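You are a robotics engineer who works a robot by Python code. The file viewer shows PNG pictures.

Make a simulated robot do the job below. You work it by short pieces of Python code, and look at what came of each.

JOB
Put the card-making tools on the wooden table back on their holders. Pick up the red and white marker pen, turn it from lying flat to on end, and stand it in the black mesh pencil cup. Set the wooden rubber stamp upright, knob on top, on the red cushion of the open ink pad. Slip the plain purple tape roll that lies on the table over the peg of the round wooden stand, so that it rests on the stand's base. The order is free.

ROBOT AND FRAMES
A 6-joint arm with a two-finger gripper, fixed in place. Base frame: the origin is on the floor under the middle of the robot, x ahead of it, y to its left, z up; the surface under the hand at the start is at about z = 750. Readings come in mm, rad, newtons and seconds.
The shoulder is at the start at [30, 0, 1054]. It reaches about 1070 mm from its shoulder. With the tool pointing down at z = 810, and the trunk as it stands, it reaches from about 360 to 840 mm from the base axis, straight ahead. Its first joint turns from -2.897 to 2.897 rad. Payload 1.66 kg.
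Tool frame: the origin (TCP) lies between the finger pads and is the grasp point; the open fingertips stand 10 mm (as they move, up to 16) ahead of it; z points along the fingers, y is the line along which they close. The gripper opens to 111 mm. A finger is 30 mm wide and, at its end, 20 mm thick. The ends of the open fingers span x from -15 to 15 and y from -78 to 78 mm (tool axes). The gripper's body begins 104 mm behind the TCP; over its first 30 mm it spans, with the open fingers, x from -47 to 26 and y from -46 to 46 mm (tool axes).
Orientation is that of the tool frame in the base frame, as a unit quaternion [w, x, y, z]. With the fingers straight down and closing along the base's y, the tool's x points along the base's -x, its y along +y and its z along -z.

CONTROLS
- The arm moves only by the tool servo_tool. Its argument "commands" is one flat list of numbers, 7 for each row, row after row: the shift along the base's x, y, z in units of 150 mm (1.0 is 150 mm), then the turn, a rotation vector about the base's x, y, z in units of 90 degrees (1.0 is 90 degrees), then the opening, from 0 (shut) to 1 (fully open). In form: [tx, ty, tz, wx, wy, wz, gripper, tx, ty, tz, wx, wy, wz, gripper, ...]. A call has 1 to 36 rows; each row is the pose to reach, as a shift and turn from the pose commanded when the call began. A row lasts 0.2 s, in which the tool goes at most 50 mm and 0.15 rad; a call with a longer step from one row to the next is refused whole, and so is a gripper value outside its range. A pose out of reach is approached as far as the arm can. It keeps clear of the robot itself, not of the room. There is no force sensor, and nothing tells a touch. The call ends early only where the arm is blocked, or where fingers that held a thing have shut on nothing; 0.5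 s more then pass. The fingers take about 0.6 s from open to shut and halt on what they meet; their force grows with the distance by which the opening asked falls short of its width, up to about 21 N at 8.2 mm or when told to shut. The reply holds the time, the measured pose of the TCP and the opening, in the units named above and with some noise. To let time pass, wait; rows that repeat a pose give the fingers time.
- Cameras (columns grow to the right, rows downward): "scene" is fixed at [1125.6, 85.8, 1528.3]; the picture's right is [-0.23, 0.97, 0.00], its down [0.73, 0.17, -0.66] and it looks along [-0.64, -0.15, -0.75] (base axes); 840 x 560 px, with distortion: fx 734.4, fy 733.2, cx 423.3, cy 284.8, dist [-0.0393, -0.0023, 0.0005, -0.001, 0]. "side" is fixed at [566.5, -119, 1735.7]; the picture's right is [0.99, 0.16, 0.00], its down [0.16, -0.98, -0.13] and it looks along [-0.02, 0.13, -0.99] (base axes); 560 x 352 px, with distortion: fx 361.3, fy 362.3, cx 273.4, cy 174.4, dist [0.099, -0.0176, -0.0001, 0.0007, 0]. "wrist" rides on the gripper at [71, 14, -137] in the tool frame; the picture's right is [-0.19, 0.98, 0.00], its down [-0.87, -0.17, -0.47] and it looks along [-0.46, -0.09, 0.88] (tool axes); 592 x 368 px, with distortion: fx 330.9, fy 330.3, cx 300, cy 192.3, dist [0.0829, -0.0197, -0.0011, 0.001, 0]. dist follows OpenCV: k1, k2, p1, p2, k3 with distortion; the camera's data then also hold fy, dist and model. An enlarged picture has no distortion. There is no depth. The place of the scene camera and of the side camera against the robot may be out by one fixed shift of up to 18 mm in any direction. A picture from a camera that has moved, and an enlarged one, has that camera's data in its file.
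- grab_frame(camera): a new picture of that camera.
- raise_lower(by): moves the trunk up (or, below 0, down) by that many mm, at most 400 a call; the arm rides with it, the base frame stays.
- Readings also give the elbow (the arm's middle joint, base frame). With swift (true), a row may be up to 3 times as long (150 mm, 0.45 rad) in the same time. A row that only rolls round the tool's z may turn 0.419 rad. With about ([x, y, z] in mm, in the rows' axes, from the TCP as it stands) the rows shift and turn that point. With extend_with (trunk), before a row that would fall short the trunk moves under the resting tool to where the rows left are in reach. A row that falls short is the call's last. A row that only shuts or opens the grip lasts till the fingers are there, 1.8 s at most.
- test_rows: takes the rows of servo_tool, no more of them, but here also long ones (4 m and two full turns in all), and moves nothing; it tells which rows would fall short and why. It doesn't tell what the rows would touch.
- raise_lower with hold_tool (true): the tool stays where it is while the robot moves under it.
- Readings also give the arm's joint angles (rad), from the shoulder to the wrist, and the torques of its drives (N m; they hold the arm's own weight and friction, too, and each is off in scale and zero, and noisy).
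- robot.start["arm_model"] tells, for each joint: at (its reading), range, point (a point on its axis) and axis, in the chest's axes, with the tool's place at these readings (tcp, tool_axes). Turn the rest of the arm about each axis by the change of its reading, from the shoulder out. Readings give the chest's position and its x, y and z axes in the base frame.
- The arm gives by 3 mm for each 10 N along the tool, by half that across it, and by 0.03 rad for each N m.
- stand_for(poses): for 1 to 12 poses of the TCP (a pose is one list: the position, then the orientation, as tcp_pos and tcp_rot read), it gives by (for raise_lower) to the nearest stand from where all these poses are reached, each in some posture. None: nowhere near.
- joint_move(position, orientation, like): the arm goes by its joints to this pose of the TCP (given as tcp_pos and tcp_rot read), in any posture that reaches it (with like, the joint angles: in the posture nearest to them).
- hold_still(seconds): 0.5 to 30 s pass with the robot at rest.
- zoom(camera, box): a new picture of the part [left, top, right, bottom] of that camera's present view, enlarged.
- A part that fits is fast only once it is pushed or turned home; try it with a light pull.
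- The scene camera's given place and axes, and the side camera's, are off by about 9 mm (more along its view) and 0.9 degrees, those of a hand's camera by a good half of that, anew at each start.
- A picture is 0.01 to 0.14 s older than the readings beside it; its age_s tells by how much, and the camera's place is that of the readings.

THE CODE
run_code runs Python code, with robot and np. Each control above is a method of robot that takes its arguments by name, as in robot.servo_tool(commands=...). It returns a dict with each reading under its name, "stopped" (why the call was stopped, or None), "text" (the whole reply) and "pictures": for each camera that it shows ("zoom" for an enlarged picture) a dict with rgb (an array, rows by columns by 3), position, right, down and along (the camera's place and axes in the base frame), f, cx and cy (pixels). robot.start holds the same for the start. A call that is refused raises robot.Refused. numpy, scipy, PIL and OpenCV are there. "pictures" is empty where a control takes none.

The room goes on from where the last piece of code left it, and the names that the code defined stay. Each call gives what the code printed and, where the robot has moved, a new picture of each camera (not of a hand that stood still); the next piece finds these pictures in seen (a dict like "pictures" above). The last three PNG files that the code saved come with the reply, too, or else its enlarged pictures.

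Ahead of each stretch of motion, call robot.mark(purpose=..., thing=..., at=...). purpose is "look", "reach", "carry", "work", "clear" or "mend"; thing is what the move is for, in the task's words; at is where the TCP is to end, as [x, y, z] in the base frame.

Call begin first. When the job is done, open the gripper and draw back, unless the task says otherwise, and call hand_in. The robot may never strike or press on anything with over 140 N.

Request:
begin()

```text
The code runs in /workdir/runs/start0.
time: 0.0
tcp_pos: [459.9, 181.4, 1106.4]
tcp_rot: [0.0, 0.0, 1.0, 0.0]
opening: 111.0
joint angles: [-0.4, 0.073, 0.0, 1.777, 0.0, 1.571, 0.4]
joint torques: [0.63, -14.22, -0.06, -13.28, 0.06, -0.05, -0.23]
elbow: [56.2, 11.5, 1427.9]
trunk travel left (down, up): [-52.0, 538.0]
chest position: [0.1, -0.2, 1054.7]
chest axes: [[1.0, 0.0002, 0.0], [-0.0002, 1.0, 0.0], [0.0, 0.0, 1.0]]
at 0 s; pictures: scene, wrist, side
```

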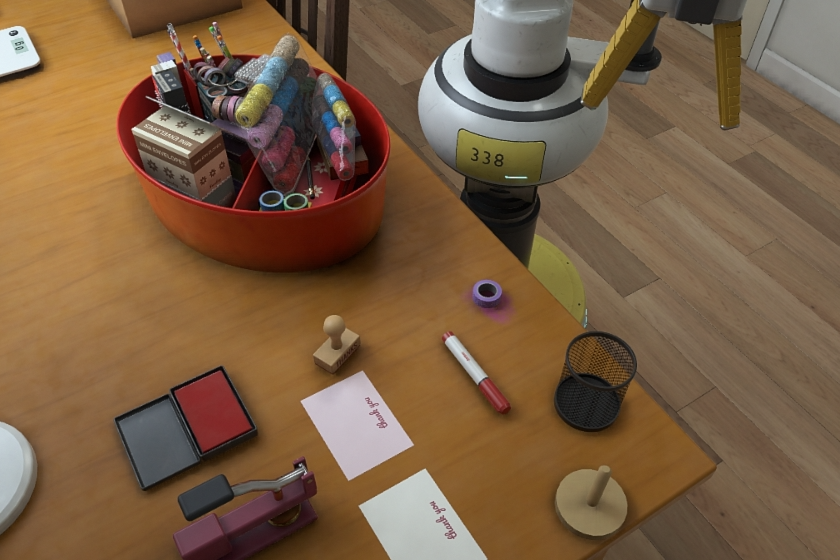

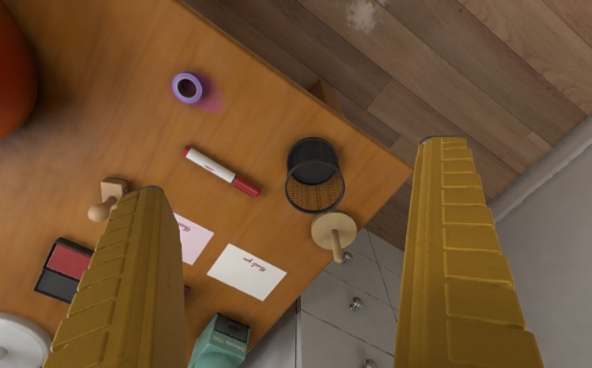

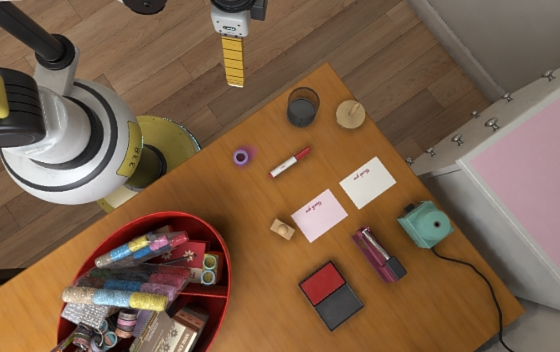

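```python
import numpy as np, cv2, json
from PIL import Image
print(robot.start.keys())
print(robot.start['text'])
print(robot.start['arm_model'])
for k,p in robot.start['pictures'].items():
    print(k,{a:(b if a!='rgb' else b.shape) for a,b in p.items()})
z1=robot.zoom(camera='scene',box=[420,260,660,440])
z2=robot.zoom(camera='scene',box=[100,290,400,500])
z3=robot.zoom(camera='scene',box=[520,430,680,550])
print({a:(b if a!='rgb' else b.shape) for a,b in z1['pictures']['zoom'].items()})
```

```text
dict_keys(['stopped', 'text', 'time', 'tcp_pos', 'tcp_rot', 'opening', 'joint angles', 'joint torques', 'elbow', 'trunk travel left (down, up)', 'chest position', 'chest axes', 'pictures', 'arm_model'])
time: 0.0
tcp_pos: [459.9, 181.4, 1106.4]
tcp_rot: [0.0, 0.0, 1.0, 0.0]
opening: 111.0
joint angles: [-0.4, 0.073, 0.0, 1.777, 0.0, 1.571, 0.4]
joint torques: [0.63, -14.22, -0.06, -13.28, 0.06, -0.05, -0.23]
elbow: [56.2, 11.5, 1427.9]
trunk travel left (down, up): [-52.0, 538.0]
chest position: [0.1, -0.2, 1054.7]
chest axes: [[1.0, 0.0002, 0.0], [-0.0002, 1.0, 0.0], [0.0, 0.0, 1.0]]
{'at': [-0.39985, 0.07418, 0.0, 1.77744, 0.0, 1.5708, 0.39968], 'range': [[-2.86234, 2.86234], [-0.90757, 1.46608], [0.0, 0.0], [0.48869, 2.9147], [-2.86234, 2.86234], [-2.00713, 2.00713], [-3.00197, 3.00197]], 'point': [[30.0, 0.0, -167.5], [30.0, 0.0, 0.0], [37.7, 3.2, 112.0], [55.5, 10.8, 373.4], [367.1, 142.5, 302.5], [459.2, 181.4, 302.5], [459.2, 181.4, 237.5]], 'axis': [[0.0, 0.0, -1.0], [0.0, 0.0, 0.0], [0.0, 0.0, 0.0], [0.0, 0.0, 0.0], [0.9211, 0.3893, 0.0], [-0.3893, 0.9211, 0.0], [0.0, 0.0, -1.0]], 'slides': [False, False, False, False, False, False, False], 'tcp': [459.2, 181.4, 52.6], 'tool_axes': [[-1.0, -0.0002, 0.0], [-0.0002, 1.0, 0.0], [0.0, 0.0, -1.0]]}
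scene {'position': array([1125.6,   85.8, 1528.3]), 'right': array([-0.2293,  0.9734,  0.    ]), 'down': array([ 0.7332,  0.1727, -0.6577]), 'along': array([-0.6402, -0.1508, -0.7533]), 'f': 734.4, 'cx': 423.3, 'cy': 284.8, 'fy': 733.2, 'dist': array([-0.0393, -0.0023,  0.0005, -0.001 ,  0.    ]), 'model': 'radial', 'age_s': 0.117, 'rgb': (560, 840, 3)}
wrist {'position': array([ 387.9,  194.2, 1244.4]), 'right': array([ 1.883e-01,  9.821e-01, -6.000e-04]), 'down': array([ 0.8661, -0.1657,  0.4718]), 'along': array([ 0.4632, -0.0894, -0.8817]), 'f': 330.9, 'cx': 300.0, 'cy': 192.3, 'fy': 330.3, 'dist': array([ 0.0829, -0.0197, -0.0011,  0.001 ,  0.    ]), 'model': 'radial', 'age_s': 0.1, 'rgb': (368, 592, 3)}
side {'position': array([ 566.5, -119. , 1735.7]), 'right': array([0.9876, 0.1568, 0.    ]), 'down': array([ 0.1555, -0.9792, -0.13  ]), 'along': array([-0.0204,  0.1284, -0.9915]), 'f': 361.3, 'cx': 273.4, 'cy': 174.4, 'fy': 362.3, 'dist': array([ 0.099 , -0.0176, -0.0001,  0.0007,  0.    ]), 'model': 'radial', 'age_s': 0.108, 'rgb': (352, 560, 3)}
{'position': array([1125.6,   85.8, 1528.3]), 'right': array([-0.2293,  0.9734,  0.    ]), 'down': array([ 0.7332,  0.1727, -0.6577]), 'along': array([-0.6402, -0.1508, -0.7533]), 'f': 2285.2, 'cx': 54.2, 'cy': 77.6, 'age_s': 0.117, 'rgb': (564, 840, 3)}
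at 0 s; pictures: 002_zoom.png, 003_zoom.png, 004_zoom.png
```

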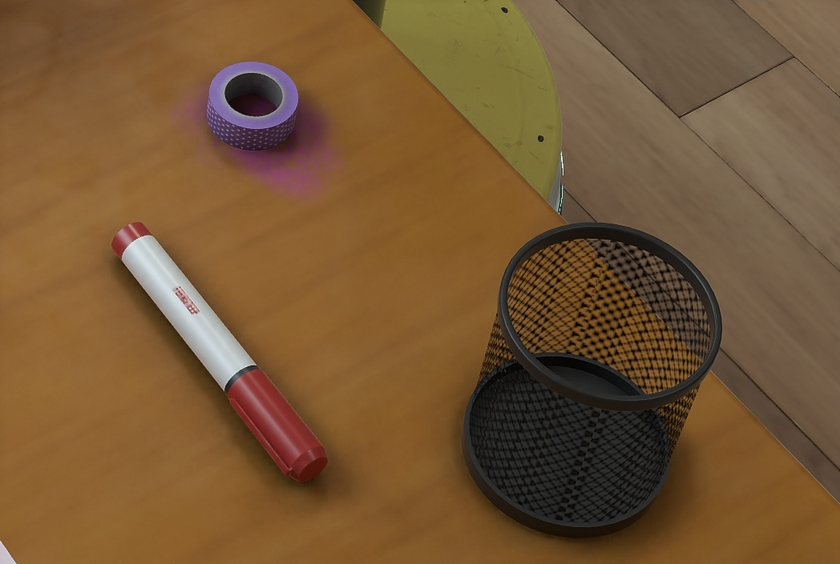

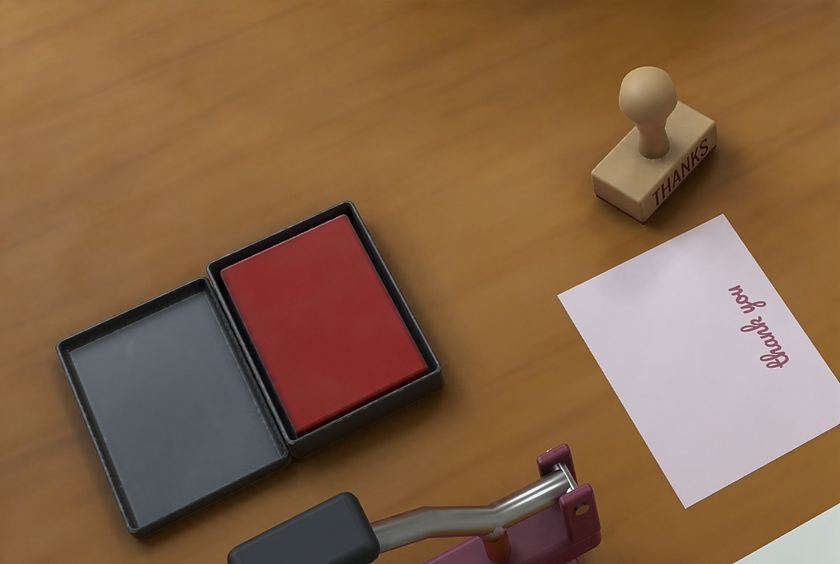

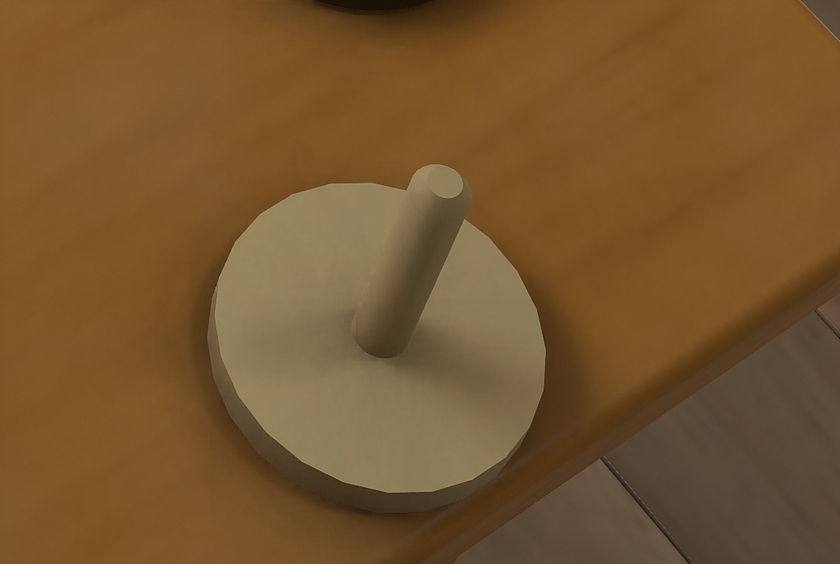

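```python
Z={}
Z['sc1']=z1['pictures']['zoom'];Z['sc2']=z2['pictures']['zoom'];Z['sc3']=z3['pictures']['zoom']
def zoom(name,cam,box):
    Z[name]=robot.zoom(camera=cam,box=box)['pictures']['zoom']; return Z[name]
zoom('si1','side',[220,70,390,190])
zoom('si2','side',[250,190,420,340])
zoom('wr1','wrist',[150,55,390,275])
for k in ['si1','si2','wr1']:
    print(k,{a:(b if a!='rgb' else b.shape) for a,b in Z[k].items()})
```

```text
si1 {'position': array([ 566.5, -119. , 1735.7]), 'right': array([0.9876, 0.1568, 0.    ]), 'down': array([ 0.1555, -0.9792, -0.13  ]), 'along': array([-0.0204,  0.1284, -0.9915]), 'f': 1065.4, 'cx': 188.4, 'cy': 304.1, 'age_s': 0.108, 'rgb': (350, 560, 3)}
si2 {'position': array([ 566.5, -119. , 1735.7]), 'right': array([0.9876, 0.1568, 0.    ]), 'down': array([ 0.1555, -0.9792, -0.13  ]), 'along': array([-0.0204,  0.1284, -0.9915]), 'f': 861.8, 'cx': 135.8, 'cy': -36.6, 'age_s': 0.108, 'rgb': (350, 560, 3)}
wr1 {'position': array([ 387.9,  194.2, 1244.4]), 'right': array([ 1.883e-01,  9.821e-01, -6.000e-04]), 'down': array([ 0.8661, -0.1657,  0.4718]), 'along': array([ 0.4632, -0.0894, -0.8817]), 'f': 566.6, 'cx': 345.9, 'cy': 231.9, 'age_s': 0.1, 'rgb': (373, 592, 3)}
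at 0 s; pictures: 005_zoom.png, 006_zoom.png, 007_zoom.png
```

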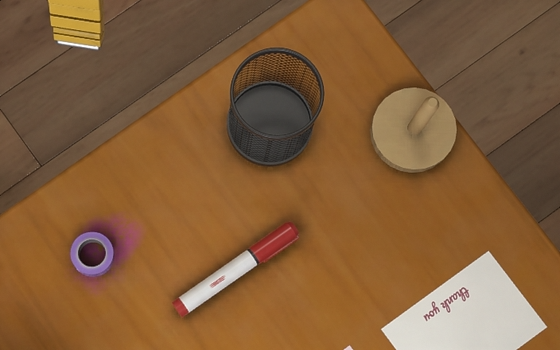

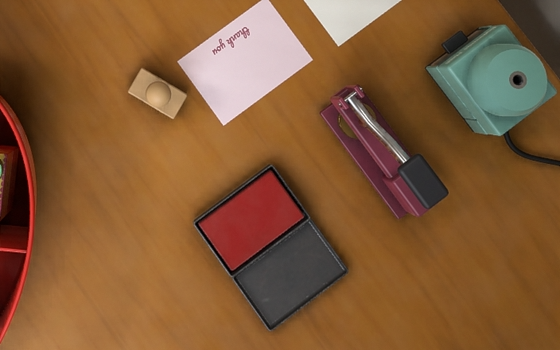

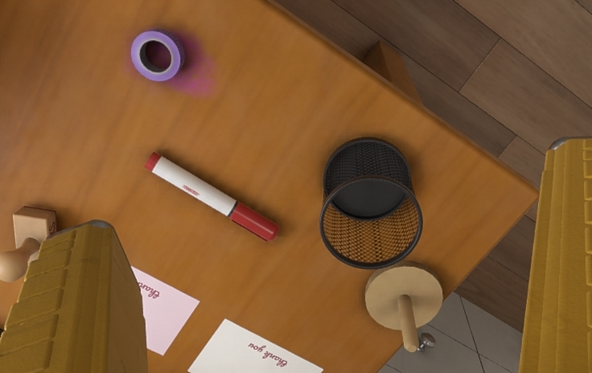

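```python
def ray(p,uv):
    u,v=uv
    fx=p['f'];fy=p.get('fy',fx)
    if p.get('dist') is not None:
        K=np.array([[fx,0,p['cx']],[0,fy,p['cy']],[0,0,1.]])
        x,y=cv2.undistortPoints(np.array([[[u,v]]],float),K,np.array(p['dist'],float))[0,0]
    else: x=(u-p['cx'])/fx;y=(v-p['cy'])/fy
    d=x*np.array(p['right'])+y*np.array(p['down'])+np.array(p['along'])
    return np.array(p['position'],float),d/np.linalg.norm(d)
def onz(p,uv,z):
    o,d=ray(p,uv);return o+d*(z-o[2])/d[2]
def proj(p,X):
    X=np.atleast_2d(np.array(X,float))-p['position']
    c=np.stack([X@p['right'],X@p['down'],X@p['along']],1)
    fx=p['f'];fy=p.get('fy',fx)
    K=np.array([[fx,0,p['cx']],[0,fy,p['cy']],[0,0,1.]])
    d=np.array(p['dist'],float) if p.get('dist') is not None else np.zeros(5)
    return cv2.projectPoints(c,np.zeros(3),np.zeros(3),K,d)[0][:,0]
def tri(obs):
    A=np.zeros((3,3));b=np.zeros(3);rs=[]
    for p,uv in obs:
        o,d=ray(p,uv);M=np.eye(3)-np.outer(d,d);A+=M;b+=M@o;rs.append((o,d))
    X=np.linalg.solve(A,b)
    return X,[round(float(np.linalg.norm(np.cross(X-o,d))),1) for o,d in rs]
np.set_printoptions(precision=1,suppress=True)
S=robot.start['pictures']
pts={
'tape top':[(Z['sc1'],(253.5,94.5)),(Z['si1'],(92,252.5)),(Z['wr1'],(156,55))],
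'mk tail':[(Z['sc1'],(126,235)),(Z['si1'],(178,309)),(Z['wr1'],(150,161))],
'mk cap':[(Z['sc1'],(311,465)),(Z['si1'],(294,229)),(Z['wr1'],(276,232))],
'cup top':[(Z['sc1'],(610,314)),(Z['si1'],(277.5,92)),(Z['wr1'],(371.5,222))],
'peg top':[(Z['sc3'],(444,181)),(Z['si1'],(433,102)),(Z['wr1'],(412,348))],
'stand':[(Z['sc3'],(381,332)),(Z['si1'],(414.5,129)),(Z['wr1'],(404,298))],
'card1':[(Z['sc2'],(723,214)),(Z['si2'],(178,62))],
'card2':[(Z['sc2'],(558,295)),(Z['si2'],(223.5,125))],
'card3':[(Z['sc2'],(687,508)),(Z['si2'],(312.5,59))],
'knob':[(Z['sc2'],(647.5,95)),(Z['si2'],(158,94))],
'pad1':[(Z['sc2'],(346,214)),(Z['si2'],(198,223))],
'pad2':[(Z['sc2'],(221,270)),(Z['si2'],(232,271))],
'pad3':[(Z['sc2'],(298,433)),(Z['si2'],(305,217))],
'pad4':[(Z['sc2'],(428,368)),(Z['si2'],(271,170))],
'table corner':[(S['scene'],(717,465)),(S['side'],(328,62)),(S['wrist'],(411,169))],
}
for k,o in pts.items():
    X,r=tri(o);print(k,X,r,[onz(p,uv,X[2]) for p,uv in o])
```

```text
tape top [452.4  27.5 759.1] [10.2, 13.7, 6.9] [array([461.3,  20.2, 759.1]), array([450.2,  41.2, 759.1]), array([449.1,  21.2, 759.1])]
mk tail [540.5 -11.6 756.4] [10.1, 13.6, 6.2] [array([548.6, -18.9, 756.4]), array([537.6,   1.8, 756.4]), array([538.2, -17.6, 756.4])]
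mk cap [634.9  81.8 753.8] [8.4, 12.0, 5.2] [array([640.5,  74.9, 753.8]), array([633. ,  93.9, 753.8]), array([632.8,  77. , 753.8])]
cup top [597.9 180.3 838.1] [8.6, 13.0, 5.5] [array([604.5, 173. , 838.1]), array([595.5, 193.8, 838.1]), array([596.4, 175. , 838.1])]
peg top [733.7 194.7 835.7] [7.6, 12.0, 5.1] [array([739.2, 188.3, 835.7]), array([731.1, 206.9, 835.7]), array([732.9, 189.6, 835.7])]
stand [733.7 194.4 756.6] [7.5, 11.8, 5.1] [array([738.6, 188. , 756.6]), array([731.6, 206.6, 756.6]), array([732.2, 189.5, 756.6])]
card1 [ 615.4 -104.6  743.2] [10.0, 10.0] [array([ 619.1, -113.8,  743.2]), array([611.6, -95.3, 743.2])]
card2 [ 677.4 -166.7  743.4] [10.2, 10.2] [array([ 681. , -176.2,  743.4]), array([ 673.2, -157.3,  743.4])]
card3 [766.8 -76.7 743.8] [9.6, 9.6] [array([770.4, -85.6, 743.8]), array([763.1, -67.8, 743.8])]
knob [ 596.8 -143.1  802.3] [10.1, 10.1] [array([ 600.5, -152.5,  802.3]), array([ 592.9, -133.7,  802.3])]
pad1 [ 664.2 -276.4  754.2] [10.4, 10.4] [array([ 667.6, -286.5,  754.2]), array([ 659.6, -266.8,  754.2])]
pad2 [ 708.3 -320.   756. ] [9.7, 9.7] [array([ 711.3, -329.6,  756. ]), array([ 703.7, -311.2,  756. ])]
pad3 [ 778.9 -249.6  758. ] [9.0, 9.0] [array([ 782. , -258.3,  758. ]), array([ 774.7, -241.4,  758. ])]
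pad4 [ 735.1 -206.1  757.5] [9.8, 9.8] [array([ 738.5, -215.4,  757.5]), array([ 730.8, -197.2,  757.5])]
table corner [648.3 338.2 740.5] [7.2, 14.1, 7.6] [array([652. , 331. , 740.5]), array([649.5, 353.8, 740.5]), array([644.2, 330.9, 740.5])]
at 0 s; pictures: none, as the robot has not moved
```

```python
zoom('scf','scene',[570,20,760,145])
zoom('sif','side',[195,0,290,95])
zoom('wrf','wrist',[90,110,500,260])
from scipy.spatial.transform import Rotation as Rot
def Rq(q): return Rot.from_quat([q[1],q[2],q[3],q[0]]).as_matrix()
def qR(R):
    q=Rot.from_matrix(R).as_quat();return [q[3],q[0],q[1],q[2]]
st=robot.start
P0=np.array(st['tcp_pos']);R0=Rq(st['tcp_rot'])
tips=np.array([[x,y,10] for x in(-15,15) for y in(-78,-58,58,78)])
for k in['scf','sif','wrf']:
    print(k);print(np.c_[tips,proj(Z[k],P0+tips@R0.T)])
```

```text
scf
[[-15.  -78.   10.   77.3 352.4]
 [-15.  -58.   10.  163.9 363.9]
 [-15.   58.   10.  680.4 432.6]
 [-15.   78.   10.  772.1 444.8]
 [ 15.  -78.   10.   88.  281.2]
 [ 15.  -58.   10.  172.4 292.2]
 [ 15.   58.   10.  675.7 357.4]
 [ 15.   78.   10.  764.9 368.9]]
sif
[[-15.  -78.   10.  281.4 340.2]
 [-15.  -58.   10.  288.3 300.9]
 [-15.   58.   10.  327.4  78.9]
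 [-15.   78.   10.  334.   41.6]
 [ 15.  -78.   10.  220.1 330.8]
 [ 15.  -58.   10.  227.2 291.6]
 [ 15.   58.   10.  267.7  70. ]
 [ 15.   78.   10.  274.5  32.8]]
wrf
[[-15.  -78.   10.  103.8 253.7]
 [-15.  -58.   10.  156.2 245. ]
 [-15.   58.   10.  482.5 191.4]
 [-15.   78.   10.  542.9 181.5]
 [ 15.  -78.   10.   70.2 181.1]
 [ 15.  -58.   10.  126.7 170.9]
 [ 15.   58.   10.  480.7 107.4]
 [ 15.   78.   10.  546.6  95.6]]
at 0 s; pictures: 008_zoom.png, 009_zoom.png, 010_zoom.png
```

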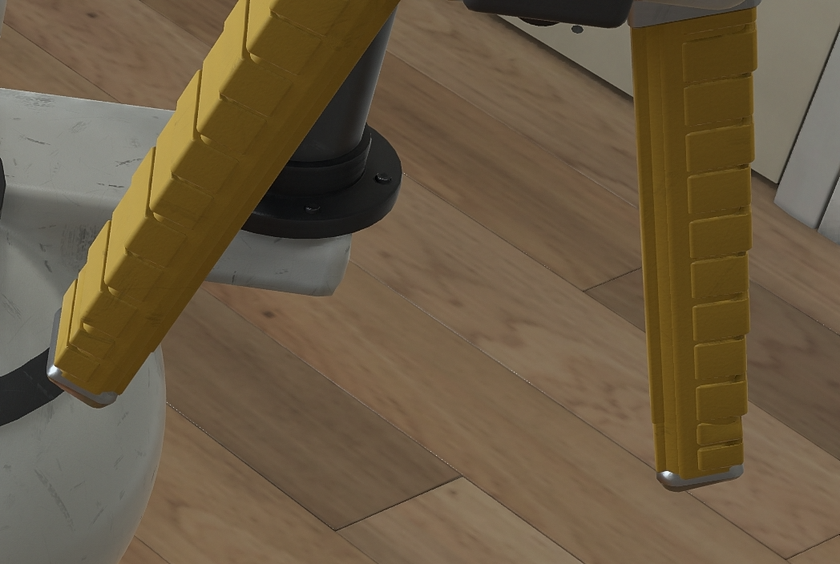

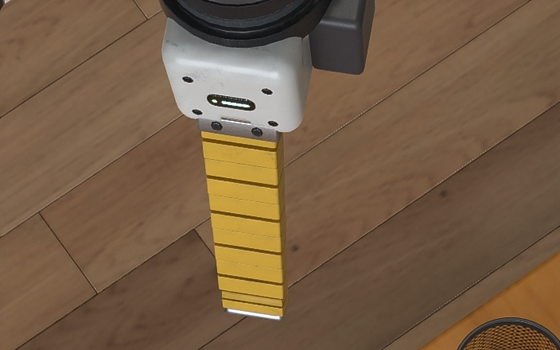

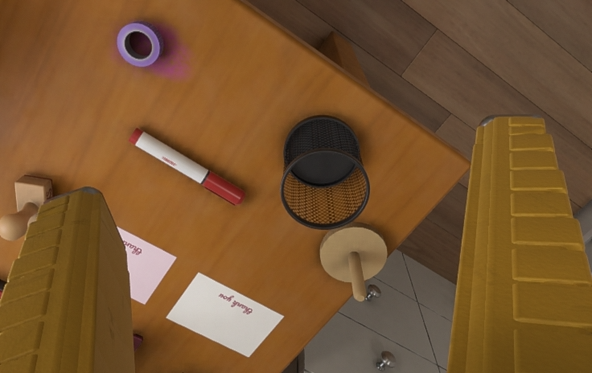

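```python
zoom('sc_st','scene',[290,305,390,380])
zoom('si_st','side',[252,208,312,250])
zoom('sc_tp','scene',[450,268,525,320])
for k in['sc_st','si_st','sc_tp']: print(k,Z[k]['f'],Z[k]['cx'],Z[k]['cy'])
```

```text
sc_st 5506.2 1045.3 -151.7
si_st 3040.9 207.8 -281.7
sc_tp 7950.4 -276.0 182.6
at 0 s; pictures: 011_zoom.png, 012_zoom.png, 013_zoom.png
```

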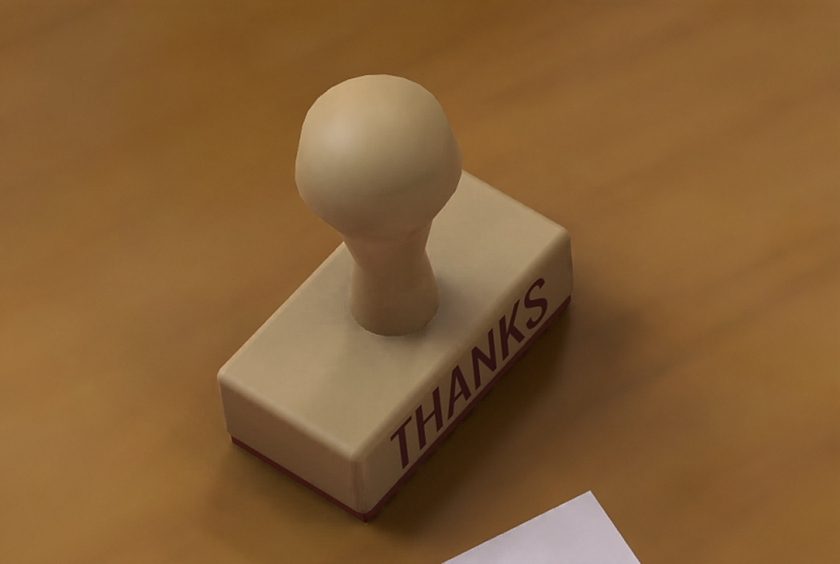

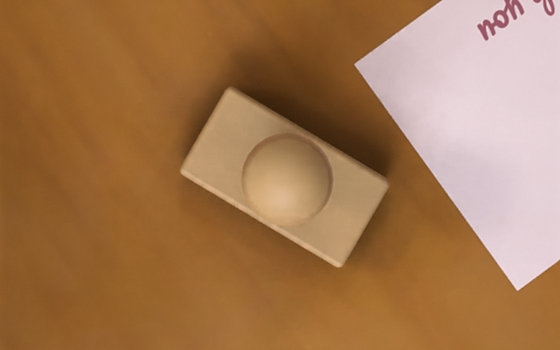

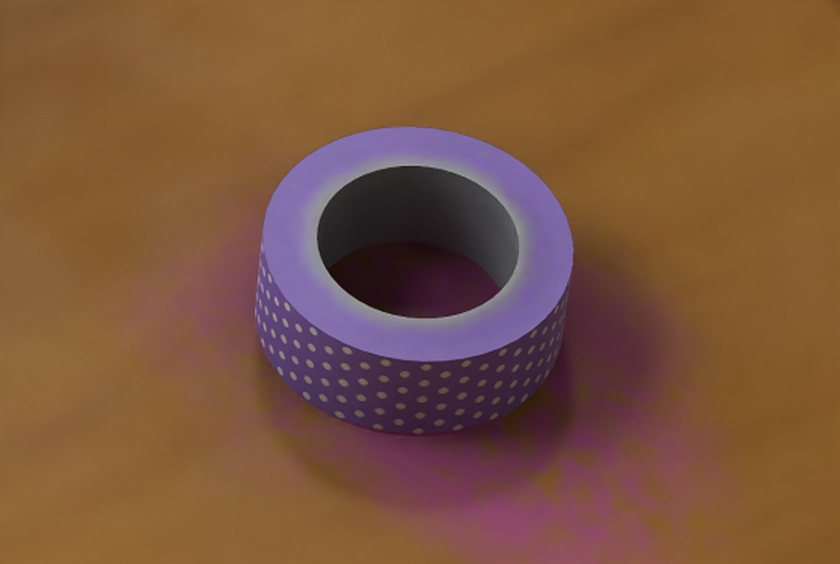

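```python
from scipy.optimize import least_squares
# every picture gets a camera name; corrections are in the camera's own axes
for k,p in Z.items(): p['cam']={'sc':'scene','si':'side','wr':'wrist'}[k[:2]]
for k,p in S.items(): p['cam']=k
def zoom(name,cam,box):
    r=robot.zoom(camera=cam,box=box)
    Z[name]=r['pictures']['zoom'];Z[name]['cam']=cam; return Z[name]
CAL={c:np.zeros(6) for c in['scene','side','wrist']}
def cor(p,cal=None):
    c=(cal or CAL)[p['cam']]
    A=np.stack([p['right'],p['down'],p['along']],1)
    B=A@Rot.from_rotvec(c[3:]).as_matrix()
    q={k:v for k,v in p.items()}
    q['position']=np.array(p['position'])+A@c[:3];q['right'],q['down'],q['along']=B.T
    return q
pts['tape top'][0]=(Z['sc_tp'],(418,242))
pts['knob']=[(Z['sc_st'],(378,160)),(Z['si_st'],(286.5,180))]
pts['card1']=[(Z['sc_st'],(590.5,491)),(Z['si_st'],(354,64.5))]
pts['card2'][1]=(Z['si_st'],(517.5,291))
pts['card3'].append((Z['wr1'],(163,355.5)))
pts['card4']=[(S['scene'],(413.5,444)),(Z['si1'],(349,346)),(Z['wr1'],(200,301.5))]
pts['cardB1']=[(S['scene'],(425.5,468.5)),(Z['si1'],(381,329)),(Z['wr1'],(224.5,319))]
pts['cardB2']=[(Z['si1'],(489,251)),(Z['wrf'],(284,315))]
pts['cardB3']=[(Z['si1'],(546.5,326)),(Z['wrf'],(249,357))]
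pts['cardB4']=[(S['scene'],(358.5,505)),(Z['si2'],(338,46)),(Z['wrf'],(166,317))]
pts['st1']=[(Z['sc_st'],(218,376)),(Z['si_st'],(341,267))]
pts['st2']=[(Z['sc_st'],(357,459)),(Z['si_st'],(389,184))]
pts['st3']=[(Z['sc_st'],(570,233)),(Z['si_st'],(231,87))]
pts.pop('table corner')
known=[(Z['scf'],(80,388),P0+R0@[-13,-67,7],2.5),(Z['scf'],(700,477),P0+R0@[-13,67,7],2.5),
       (Z['sif'],(253,316),P0+R0@[0,-77,4],2.5),
       (Z['wrf'],(77,189),P0+R0@[13,-67,7],2.5),(Z['wrf'],(516,117),P0+R0@[13,67,7],2.5)]
cams=['scene','side','wrist']
def BA(pts,known,flat,extra=None,nextra=0,x0e=None,verbose=True):
    names=list(pts)
    X0=[tri([(cor(p),uv) for p,uv in pts[n]])[0] for n in names]
    x0=np.r_[np.concatenate([CAL[c] for c in cams]),np.zeros(3),745,np.ravel(X0),x0e if nextra else []]
    def f(x):
        cal={c:x[6*i:6*i+6] for i,c in enumerate(cams)}
        sh=x[18:21];zt=x[21];X=x[22:22+3*len(names)].reshape(-1,3);r=[]
        cache={}
        def C(p):
            if id(p) not in cache: cache[id(p)]=cor(p,cal)
            return cache[id(p)]
        for n,Xi in zip(names,X):
            for p,uv in pts[n]:
                q=C(p);dist=(Xi-q['position'])@q['along']
                s=np.hypot(0.7,(0.2 if n.startswith('card') else 0.7)*p['f']/dist)
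                r+=list((proj(q,Xi)[0]-uv)/s)
            if n.startswith(flat): r.append((Xi[2]-zt)/0.2)
        for p,uv,Xk,s in known:
            q=C(p);dist=(Xk-q['position'])@q['along']
            r+=list((proj(q,Xk)[0]-uv)/(s*p['f']/dist))
        for c in['scene','side']:
            A=np.stack([S[c]['right'],S[c]['down'],S[c]['along']],1)
            r+=list((cal[c][:3]-A.T@sh)/np.array([5,5,8]))+list(cal[c][3:]/0.009)
        r+=list(cal['wrist'][:3]/np.array([3,3,4]))+list(cal['wrist'][3:]/0.005)+list(sh/8)
        if extra: r+=list(extra(C,x[22+3*len(names):]))
        return np.array(r)
    s=least_squares(f,x0,x_scale='jac',loss='soft_l1')
    x=s.x;sd=np.sqrt(np.diag(np.linalg.inv(s.jac.T@s.jac)))
    for i,c in enumerate(cams):
        CAL[c]=x[6*i:6*i+6].copy();print(c,CAL[c][:3],np.round(np.degrees(CAL[c][3:]),2).tolist(),'sd',sd[6*i:6*i+3])
    print('shift',x[18:21],'table',round(x[21],1),'+-',round(sd[21],1),'cost',round(s.cost,1),len(s.fun)-len(x))
    W={n:x[22+3*i:25+3*i] for i,n in enumerate(names)}
    if verbose:
      for i,n in enumerate(names): print(n,W[n],sd[22+3*i:25+3*i],tri([(cor(p),uv) for p,uv in pts[n]])[1])
    if nextra: print('extra',x[-nextra:],sd[-nextra:])
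    return W,x[21]
W,zt=BA(pts,known,'card')
```

```text
scene [ 0.5 -7.8  5.6] [0.28, 0.69, -0.02] sd [5.4 4.9 8.2]
side [-2.1  2.4  4.7] [-0.35, -0.08, -0.14] sd [4.9 5.1 7.6]
wrist [ 2.8 -1.1  2.7] [0.01, 0.23, 0.0] sd [2.4 1.7 2.6]
shift [-3.9 -1.6 -0.3] table 754.6 +- 5.2 cost 13.6 59
tape top [449.3  30.1 767.7] [2.1 2.8 5.3] [0.1, 0.4, 0.4]
mk tail [536.   -8.6 764.4] [2.3 3.1 5.2] [1.0, 0.5, 0.6]
mk cap [628.8  83.3 762.1] [2.7 2.6 5.1] [0.8, 1.0, 1.0]
cup top [592.4 180.5 845.4] [2.3 2.3 3.9] [0.2, 0.7, 0.6]
peg top [726.5 194.8 841.5] [3.4 2.5 4. ] [0.3, 0.4, 0.4]
stand [726.3 194.7 764. ] [3.5 2.7 5. ] [0.5, 0.5, 0.1]
card1 [ 608.1 -103.4  754.6] [2.8 3.9 5.2] [0.0, 0.0]
card2 [ 669.8 -165.4  754.7] [3.4 4.5 5.2] [0.1, 0.1]
card3 [758.3 -76.5 754.6] [3.9 3.7 5.2] [0.3, 0.4, 0.3]
knob [ 590.8 -141.5  812.8] [2.8 4.1 4.7] [0.0, 0.0]
pad1 [ 656.8 -272.8  766.8] [3.6 5.6 5.6] [0.5, 0.5]
pad2 [ 700.  -315.7  768.6] [4.  6.1 5.6] [0.1, 0.1]
pad3 [ 769.7 -246.7  769.5] [4.4 5.4 5.4] [0.3, 0.3]
pad4 [ 726.7 -203.9  768.9] [4.  4.9 5.4] [0.3, 0.3]
card4 [696.4 -15.6 754.6] [3.4 3.2 5.2] [0.4, 0.5, 0.8]
cardB1 [723.3   4.4 754.6] [3.6 3.1 5.2] [0.7, 0.4, 0.7]
cardB2 [811.6  92.7 754.6] [4.4 2.9 5.2] [0.5, 0.5]
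cardB3 [873.   31.4 754.6] [5.1 3.3 5.2] [0.0, 0.0]
cardB4 [784.3 -57.5 754.6] [4.2 3.7 5.2] [0.4, 0.3, 0.2]
st1 [ 612.8 -166.   774.1] [3.  4.4 5.2] [0.0, 0.0]
st2 [ 623.6 -138.4  773.9] [3.  4.2 5.2] [0.1, 0.1]
st3 [ 570.3 -116.7  774.4] [2.7 4.  5.2] [0.0, 0.0]
at 0 s; pictures: none, as the robot has not moved
```

```python
from scipy.spatial.transform import Slerp
RD=np.diag([-1.,1,-1])
def Rt(yaw,pitch=0):  # pitch>0: fingers lean outward (along yaw)
    return Rot.from_euler('z',yaw,degrees=True).as_matrix()@Rot.from_euler('y',-pitch,degrees=True).as_matrix()@RD
CMD={'p':np.array([459.5,181.4,1106.8]),'R':RD.copy(),'g':1.0}
def ss(t): t=np.clip(t,0,1);return t*t*(3-2*t)
def curve(ps,rad=40):
    ps=[np.array(p,float) for p in ps];out=[ps[0]]
    for i in range(1,len(ps)-1):
        a,b,c=ps[i-1:i+2];la=np.linalg.norm(a-b);lc=np.linalg.norm(c-b)
        r=rad[i-1] if hasattr(rad,'__len__') else rad
        A=b+(a-b)/la*min(r,la*(0.5 if i>1 else 0.95));Cc=b+(c-b)/lc*min(r,lc*(0.5 if i<len(ps)-2 else 0.95))
        for t in np.linspace(0,1,20): out.append((1-t)**2*A+2*t*(1-t)*b+t*t*Cc)
    out.append(ps[-1]);out=np.array(out)
    s=np.r_[0,np.cumsum(np.linalg.norm(np.diff(out,axis=0),axis=1)+1e-9)]
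    return out,s
def plan(via,R=None,g=None,v=40,w=0.13,rad=40,rspan=(0,1),gspan=(0,1),start=None,nmin=3):
    c=start or CMD
    R=c['R'] if R is None else R;g=c['g'] if g is None else g
    out,s=curve([c['p']]+list(via),rad)
    sl=Slerp([0,1],Rot.from_matrix([c['R'],R]))
    for n in range(nmin,200):
        t=np.arange(n+1)/n;a=0.3
        u=np.where(t<a,t*t/(2*a*(1-a)),np.where(t>1-a,1-(1-t)**2/(2*a*(1-a)),(t-a/2)/(1-a)))
        P=np.stack([np.interp(u*s[-1],s,out[:,k]) for k in range(3)],1)
        ur=np.clip((u-rspan[0])/(rspan[1]-rspan[0]),0,1)
        if rspan!=(0,1): ur=0.5*ur+0.5*ss(ur)
        Rs=sl(ur)
        if np.linalg.norm(np.diff(P,axis=0),axis=1).max()<=v and (Rs[1:]*Rs[:-1].inv()).magnitude().max()<=w: break
    G=c['g']+(g-c['g'])*np.clip((u-gspan[0])/(gspan[1]-gspan[0]),0,1)
    return [(P[i],Rs[i].as_matrix(),float(G[i])) for i in range(1,n+1)]
def rows(pl):
    o=[]
    for p,R,g in pl:
        o+=list((p-CMD['p'])/150)+list(Rot.from_matrix(R@CMD['R'].T).as_rotvec()/(np.pi/2))+[min(1,max(0,g))]
    return [float(x) for x in o]
def endof(pl): return {'p':pl[-1][0],'R':pl[-1][1],'g':pl[-1][2]}
LOG=[]
def go(pl):
    r=robot.servo_tool(commands=rows(pl));print(r['text']);print('stopped:',r['stopped'])
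    CMD.update(endof(pl));LOG.append(r)
    print('off by',np.array(r['tcp_pos'])-CMD['p'],np.degrees(Rot.from_matrix(Rq(r['tcp_rot'])@CMD['R'].T).as_rotvec()))
    return r
pl=plan([[591,-141,950],[591,-141,875]],Rt(-22),0.6,rad=70,gspan=(0.2,0.8))
print(len(pl),robot.test_rows(commands=rows(pl))['text'])
print(robot.stand_for(poses=[[591,-141,810]+qR(Rt(-22)),[713,-260,825]+qR(Rt(45)),[713,-260,900]+qR(Rt(45)),[612,66,770]+qR(Rt(45,-12)),[592,180,870]+qR(Rt(45,78)),[592,180,990]+qR(Rt(45,78)),[449,30,770]+qR(Rt(0)),[726,195,780]+qR(Rt(0)),[726,195,890]+qR(Rt(0))])['text'])
```

```text
16 every row is in reach
by: None
at 0 s; pictures: scene, wrist, side
```

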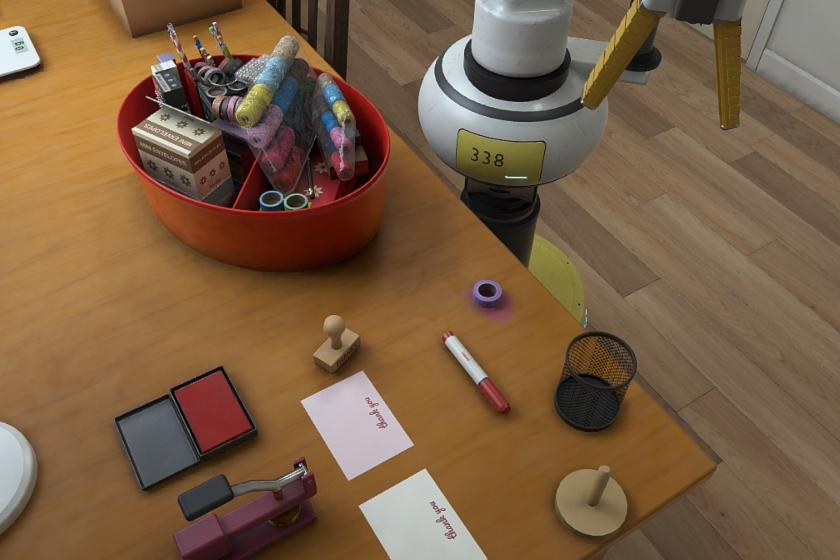

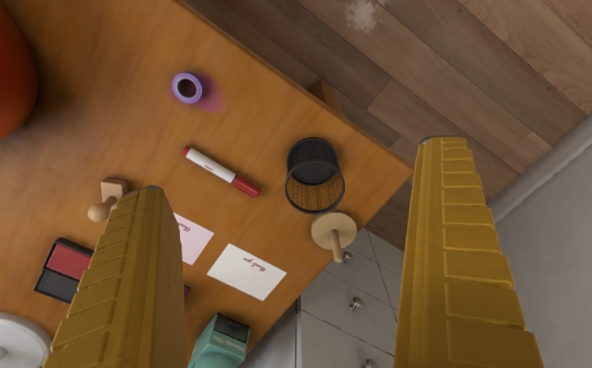

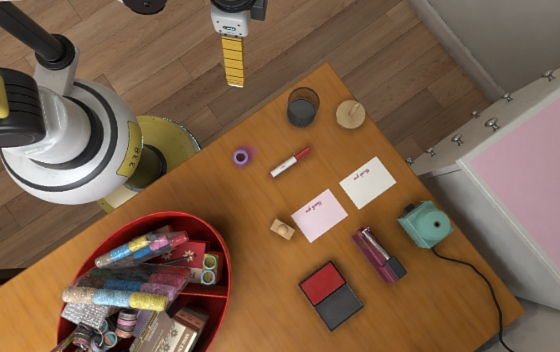

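```python
def tp(p,R):
    a=robot.stand_for(poses=[list(map(float,p))+qR(R)])['text']
    b=robot.test_rows(commands=rows([(np.array(p,float),R,CMD['g'])]))['text']
    return a+' | '+b
for p,y,pi in [([591,-141,810],-22,0),([713,-260,825],45,0),([713,-260,900],45,0),([612,66,770],45,-12),([592,180,870],45,78),([592,180,990],45,78),([449,30,770],0,0),([726,195,780],0,0),([726,195,890],0,0)]:
    print(p,y,pi,tp(p,Rt(y,pi)))
```

```text
[591, -141, 810] -22 0 by: 0.0 | every row is in reach
[713, -260, 825] 45 0 by: 0.0 | every row is in reach
[713, -260, 900] 45 0 by: 0.0 | every row is in reach
[612, 66, 770] 45 -12 by: 0.0 | every row is in reach
[592, 180, 870] 45 78 by: None | would fall short: row 1 (row 1: joint 3 at its end (1 is at the shoulder); short by 61.0 mm and 0.349 rad; no clear posture reaches the last pose from here; it does with the tool turned by [-0.367, 0.367, 0.0] rad about the base axes; with extend_with the robot looks for a place from which the rows are in reach)
[592, 180, 990] 45 78 by: 0.0 | every row is in reach
[449, 30, 770] 0 0 by: 0.0 | every row is in reach
[726, 195, 780] 0 0 by: 0.0 | every row is in reach
[726, 195, 890] 0 0 by: 0.0 | every row is in reach
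at 0 s; pictures: scene, wrist, side
```

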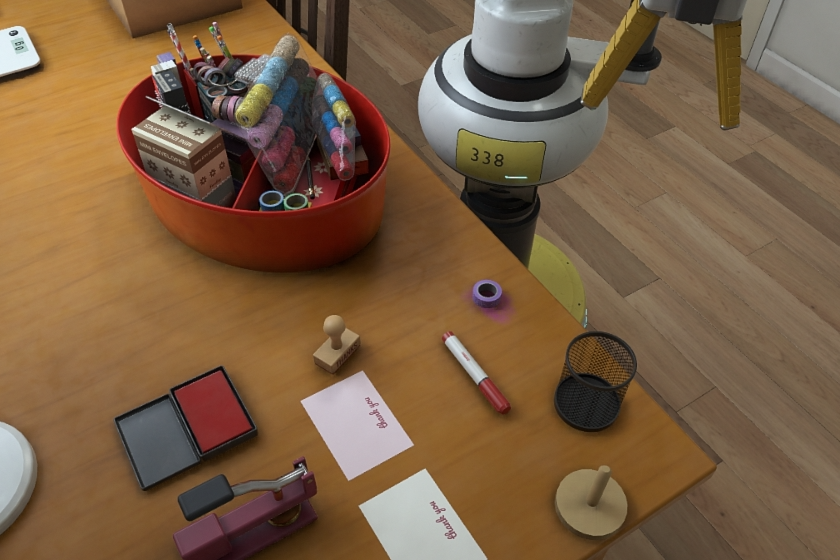

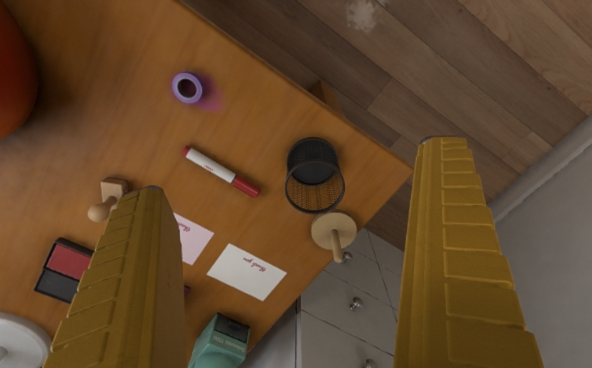

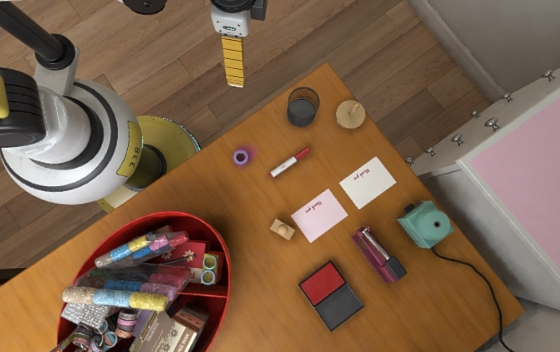

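```python
for pi in[80,70,60,50]:
    for y in[-60,-30,0,20,45,60,75,90,105]:
        o=[]
        for z in[870,985]:
            p=[592,180,z];R=Rt(y,pi)
            a=robot.stand_for(poses=[list(map(float,p))+qR(R)])['text']
            b=robot.test_rows(commands=rows([(np.array(p,float),R,CMD['g'])]))['text']
            o.append(a+' '+b[:110])
        print(pi,y,o)
```

```text
80 -60 ['by: 0.0 every row is in reach', 'by: 0.0 every row is in reach']
80 -30 ['by: None would fall short: row 1 (row 1: joint 3 at its end (1 is at the shoulder); short by 32.0 mm and 0.175 rad; the', 'by: 0.0 every row is in reach']
80 0 ['by: None would fall short: row 1 (row 1: joint 3 at its end (1 is at the shoulder); short by 63.0 mm and 0.332 rad; no ', 'by: None would fall short: row 1 (row 1: joint 3 at its end (1 is at the shoulder); short by 6.0 mm and 0.052 rad; the ']
80 20 ['by: None would fall short: row 1 (row 1: joint 3 at its end (1 is at the shoulder); short by 68.0 mm and 0.349 rad; no ', 'by: None would fall short: row 1 (row 1: joint 3 at its end (1 is at the shoulder); short by 10.0 mm and 0.087 rad; the']
80 45 ['by: None would fall short: row 1 (row 1: joint 3 at its end (1 is at the shoulder); short by 65.0 mm and 0.367 rad; no ', 'by: 0.0 every row is in reach']
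80 60 ['by: None would fall short: row 1 (row 1: joint 3 at its end (1 is at the shoulder); short by 53.0 mm and 0.332 rad; no ', 'by: 0.0 every row is in reach']
80 75 ['by: 0.0 every row is in reach', 'by: 0.0 every row is in reach']
80 90 ['by: 0.0 every row is in reach', 'by: 0.0 every row is in reach']
80 105 ['by: 0.0 every row is in reach', 'by: 0.0 every row is in reach']
70 -60 ['by: 0.0 every row is in reach', 'by: 0.0 every row is in reach']
70 -30 ['by: 0.0 every row is in reach', 'by: 0.0 every row is in reach']
70 0 ['by: None would fall short: row 1 (row 1: joint 3 at its end (1 is at the shoulder); short by 43.0 mm and 0.192 rad; no ', 'by: 0.0 every row is in reach']
70 20 ['by: None would fall short: row 1 (row 1: joint 3 at its end (1 is at the shoulder); short by 49.0 mm and 0.227 rad; no ', 'by: 0.0 every row is in reach']
70 45 ['by: None would fall short: row 1 (row 1: joint 3 at its end (1 is at the shoulder); short by 42.0 mm and 0.227 rad; no ', 'by: 0.0 every row is in reach']
70 60 ['by: None would fall short: row 1 (row 1: joint 3 at its end (1 is at the shoulder); short by 22.0 mm and 0.122 rad; the', 'by: 0.0 every row is in reach']
70 75 ['by: 0.0 every row is in reach', 'by: 0.0 every row is in reach']
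70 90 ['by: 0.0 every row is in reach', 'by: 0.0 every row is in reach']
70 105 ['by: 0.0 every row is in reach', 'by: 0.0 every row is in reach']
60 -60 ['by: 0.0 every row is in reach', 'by: 0.0 every row is in reach']
60 -30 ['by: 0.0 every row is in reach', 'by: 0.0 every row is in reach']
60 0 ['by: None would fall short: row 1 (row 1: joint 3 at its end (1 is at the shoulder); short by 19.0 mm and 0.07 rad; the ', 'by: 0.0 every row is in reach']
60 20 ['by: None would fall short: row 1 (row 1: joint 3 at its end (1 is at the shoulder); short by 23.0 mm and 0.105 rad; the', 'by: 0.0 every row is in reach']
60 45 ['by: None would fall short: row 1 (row 1: joint 3 at its end (1 is at the shoulder); short by 11.0 mm and 0.052 rad; the', 'by: 0.0 every row is in reach']
60 60 ['by: 0.0 every row is in reach', 'by: 0.0 every row is in reach']
60 75 ['by: 0.0 every row is in reach', 'by: 0.0 every row is in reach']
60 90 ['by: 0.0 every row is in reach', 'by: 0.0 every row is in reach']
60 105 ['by: 0.0 every row is in reach', 'by: 0.0 every row is in reach']
50 -60 ['by: 0.0 every row is in reach', 'by: 0.0 every row is in reach']
50 -30 ['by: 0.0 every row is in reach', 'by: 0.0 every row is in reach']
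50 0 ['by: 0.0 every row is in reach', 'by: 0.0 every row is in reach']
50 20 ['by: 0.0 every row is in reach', 'by: 0.0 every row is in reach']
50 45 ['by: 0.0 every row is in reach', 'by: 0.0 every row is in reach']
50 60 ['by: 0.0 every row is in reach', 'by: 0.0 every row is in reach']
50 75 ['by: 0.0 every row is in reach', 'by: 0.0 every row is in reach']
50 90 ['by: 0.0 every row is in reach', 'by: 0.0 every row is in reach']
50 105 ['by: 0.0 every row is in reach', 'by: 0.0 every row is in reach']
at 0 s; pictures: scene, wrist, side
```

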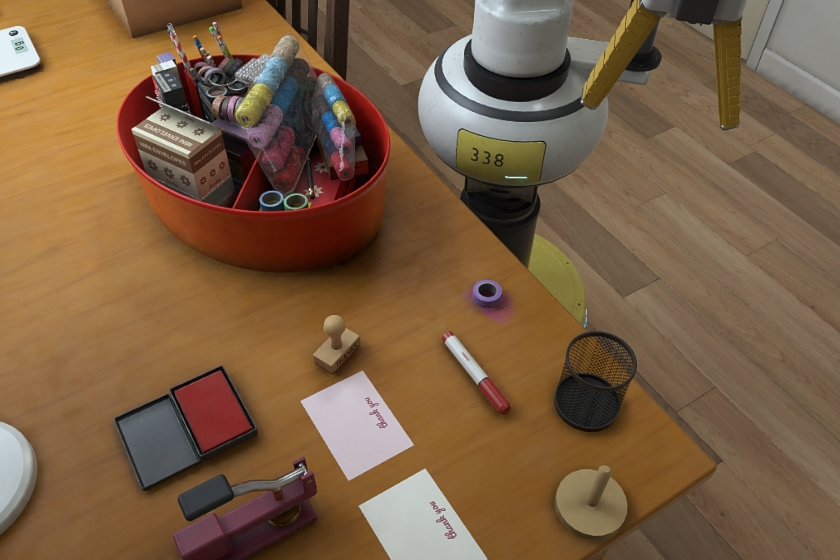

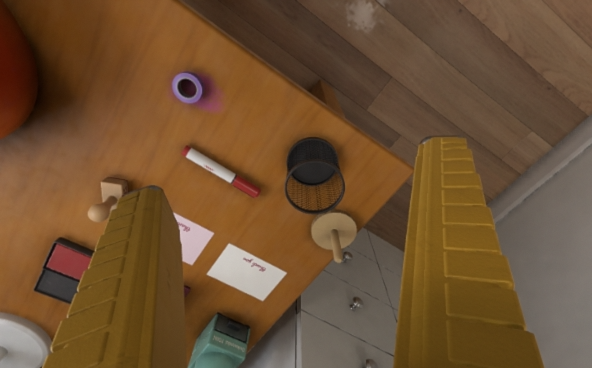

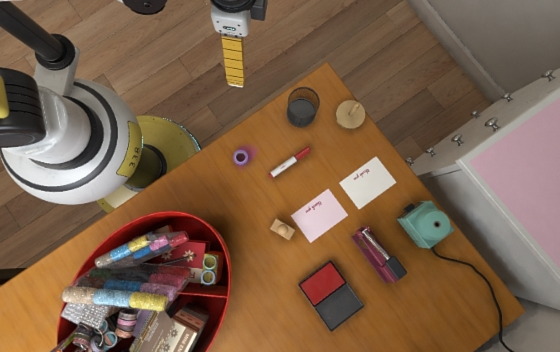

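```python
robot.mark(purpose='reach',thing='wooden rubber stamp',at=[591,-141,810])
pl=plan([[591,-141,950],[591,-141,875]],Rt(-22),0.6,rad=70,gspan=(0.2,0.8))
r=go(pl)
def grab(name,cam):
    r=robot.grab_frame(camera=cam);Z[name]=r['pictures'][cam];Z[name]['cam']=cam;return Z[name]
zoom('wA','wrist',[0,0,592,368])
c=proj(cor(S['scene']),CMD['p'])[0];zoom('scA','scene',[int(c[0]-75),int(c[1]-40),int(c[0]+75),int(c[1]+60)])
c=proj(cor(Z['wA']),W['knob'])[0];zoom('wA2','wrist',[int(c[0]-100),int(c[1]-75),int(c[0]+100),int(c[1]+50)])
```

```text
time: 3.6
tcp_pos: [591.7, -141.6, 874.7]
tcp_rot: [0.0, 0.191, 0.982, 0.002]
opening: 67.8
joint angles: [0.25, 0.634, 0.0, 2.304, 0.003, 1.571, 0.136]
joint torques: [0.04, -22.31, -0.16, -10.86, 0.01, -0.01, -0.22]
elbow: [240.3, -53.0, 1357.9]
joints allow a turn about the tool's z of: [2.793, -3.142]
trunk travel left (down, up): [-52.0, 538.0]
chest position: [0.2, -0.2, 1054.7]
chest axes: [[1.0, 0.0, -0.0001], [0.0, 1.0, 0.0], [0.0001, 0.0, 1.0]]
stopped: None
off by [ 0.7 -0.6 -0.3] [ 0.2 -0.  -0. ]
at 4 s; pictures: scene, wrist, side, 182_zoom.png, 183_zoom.png, 184_zoom.png
```

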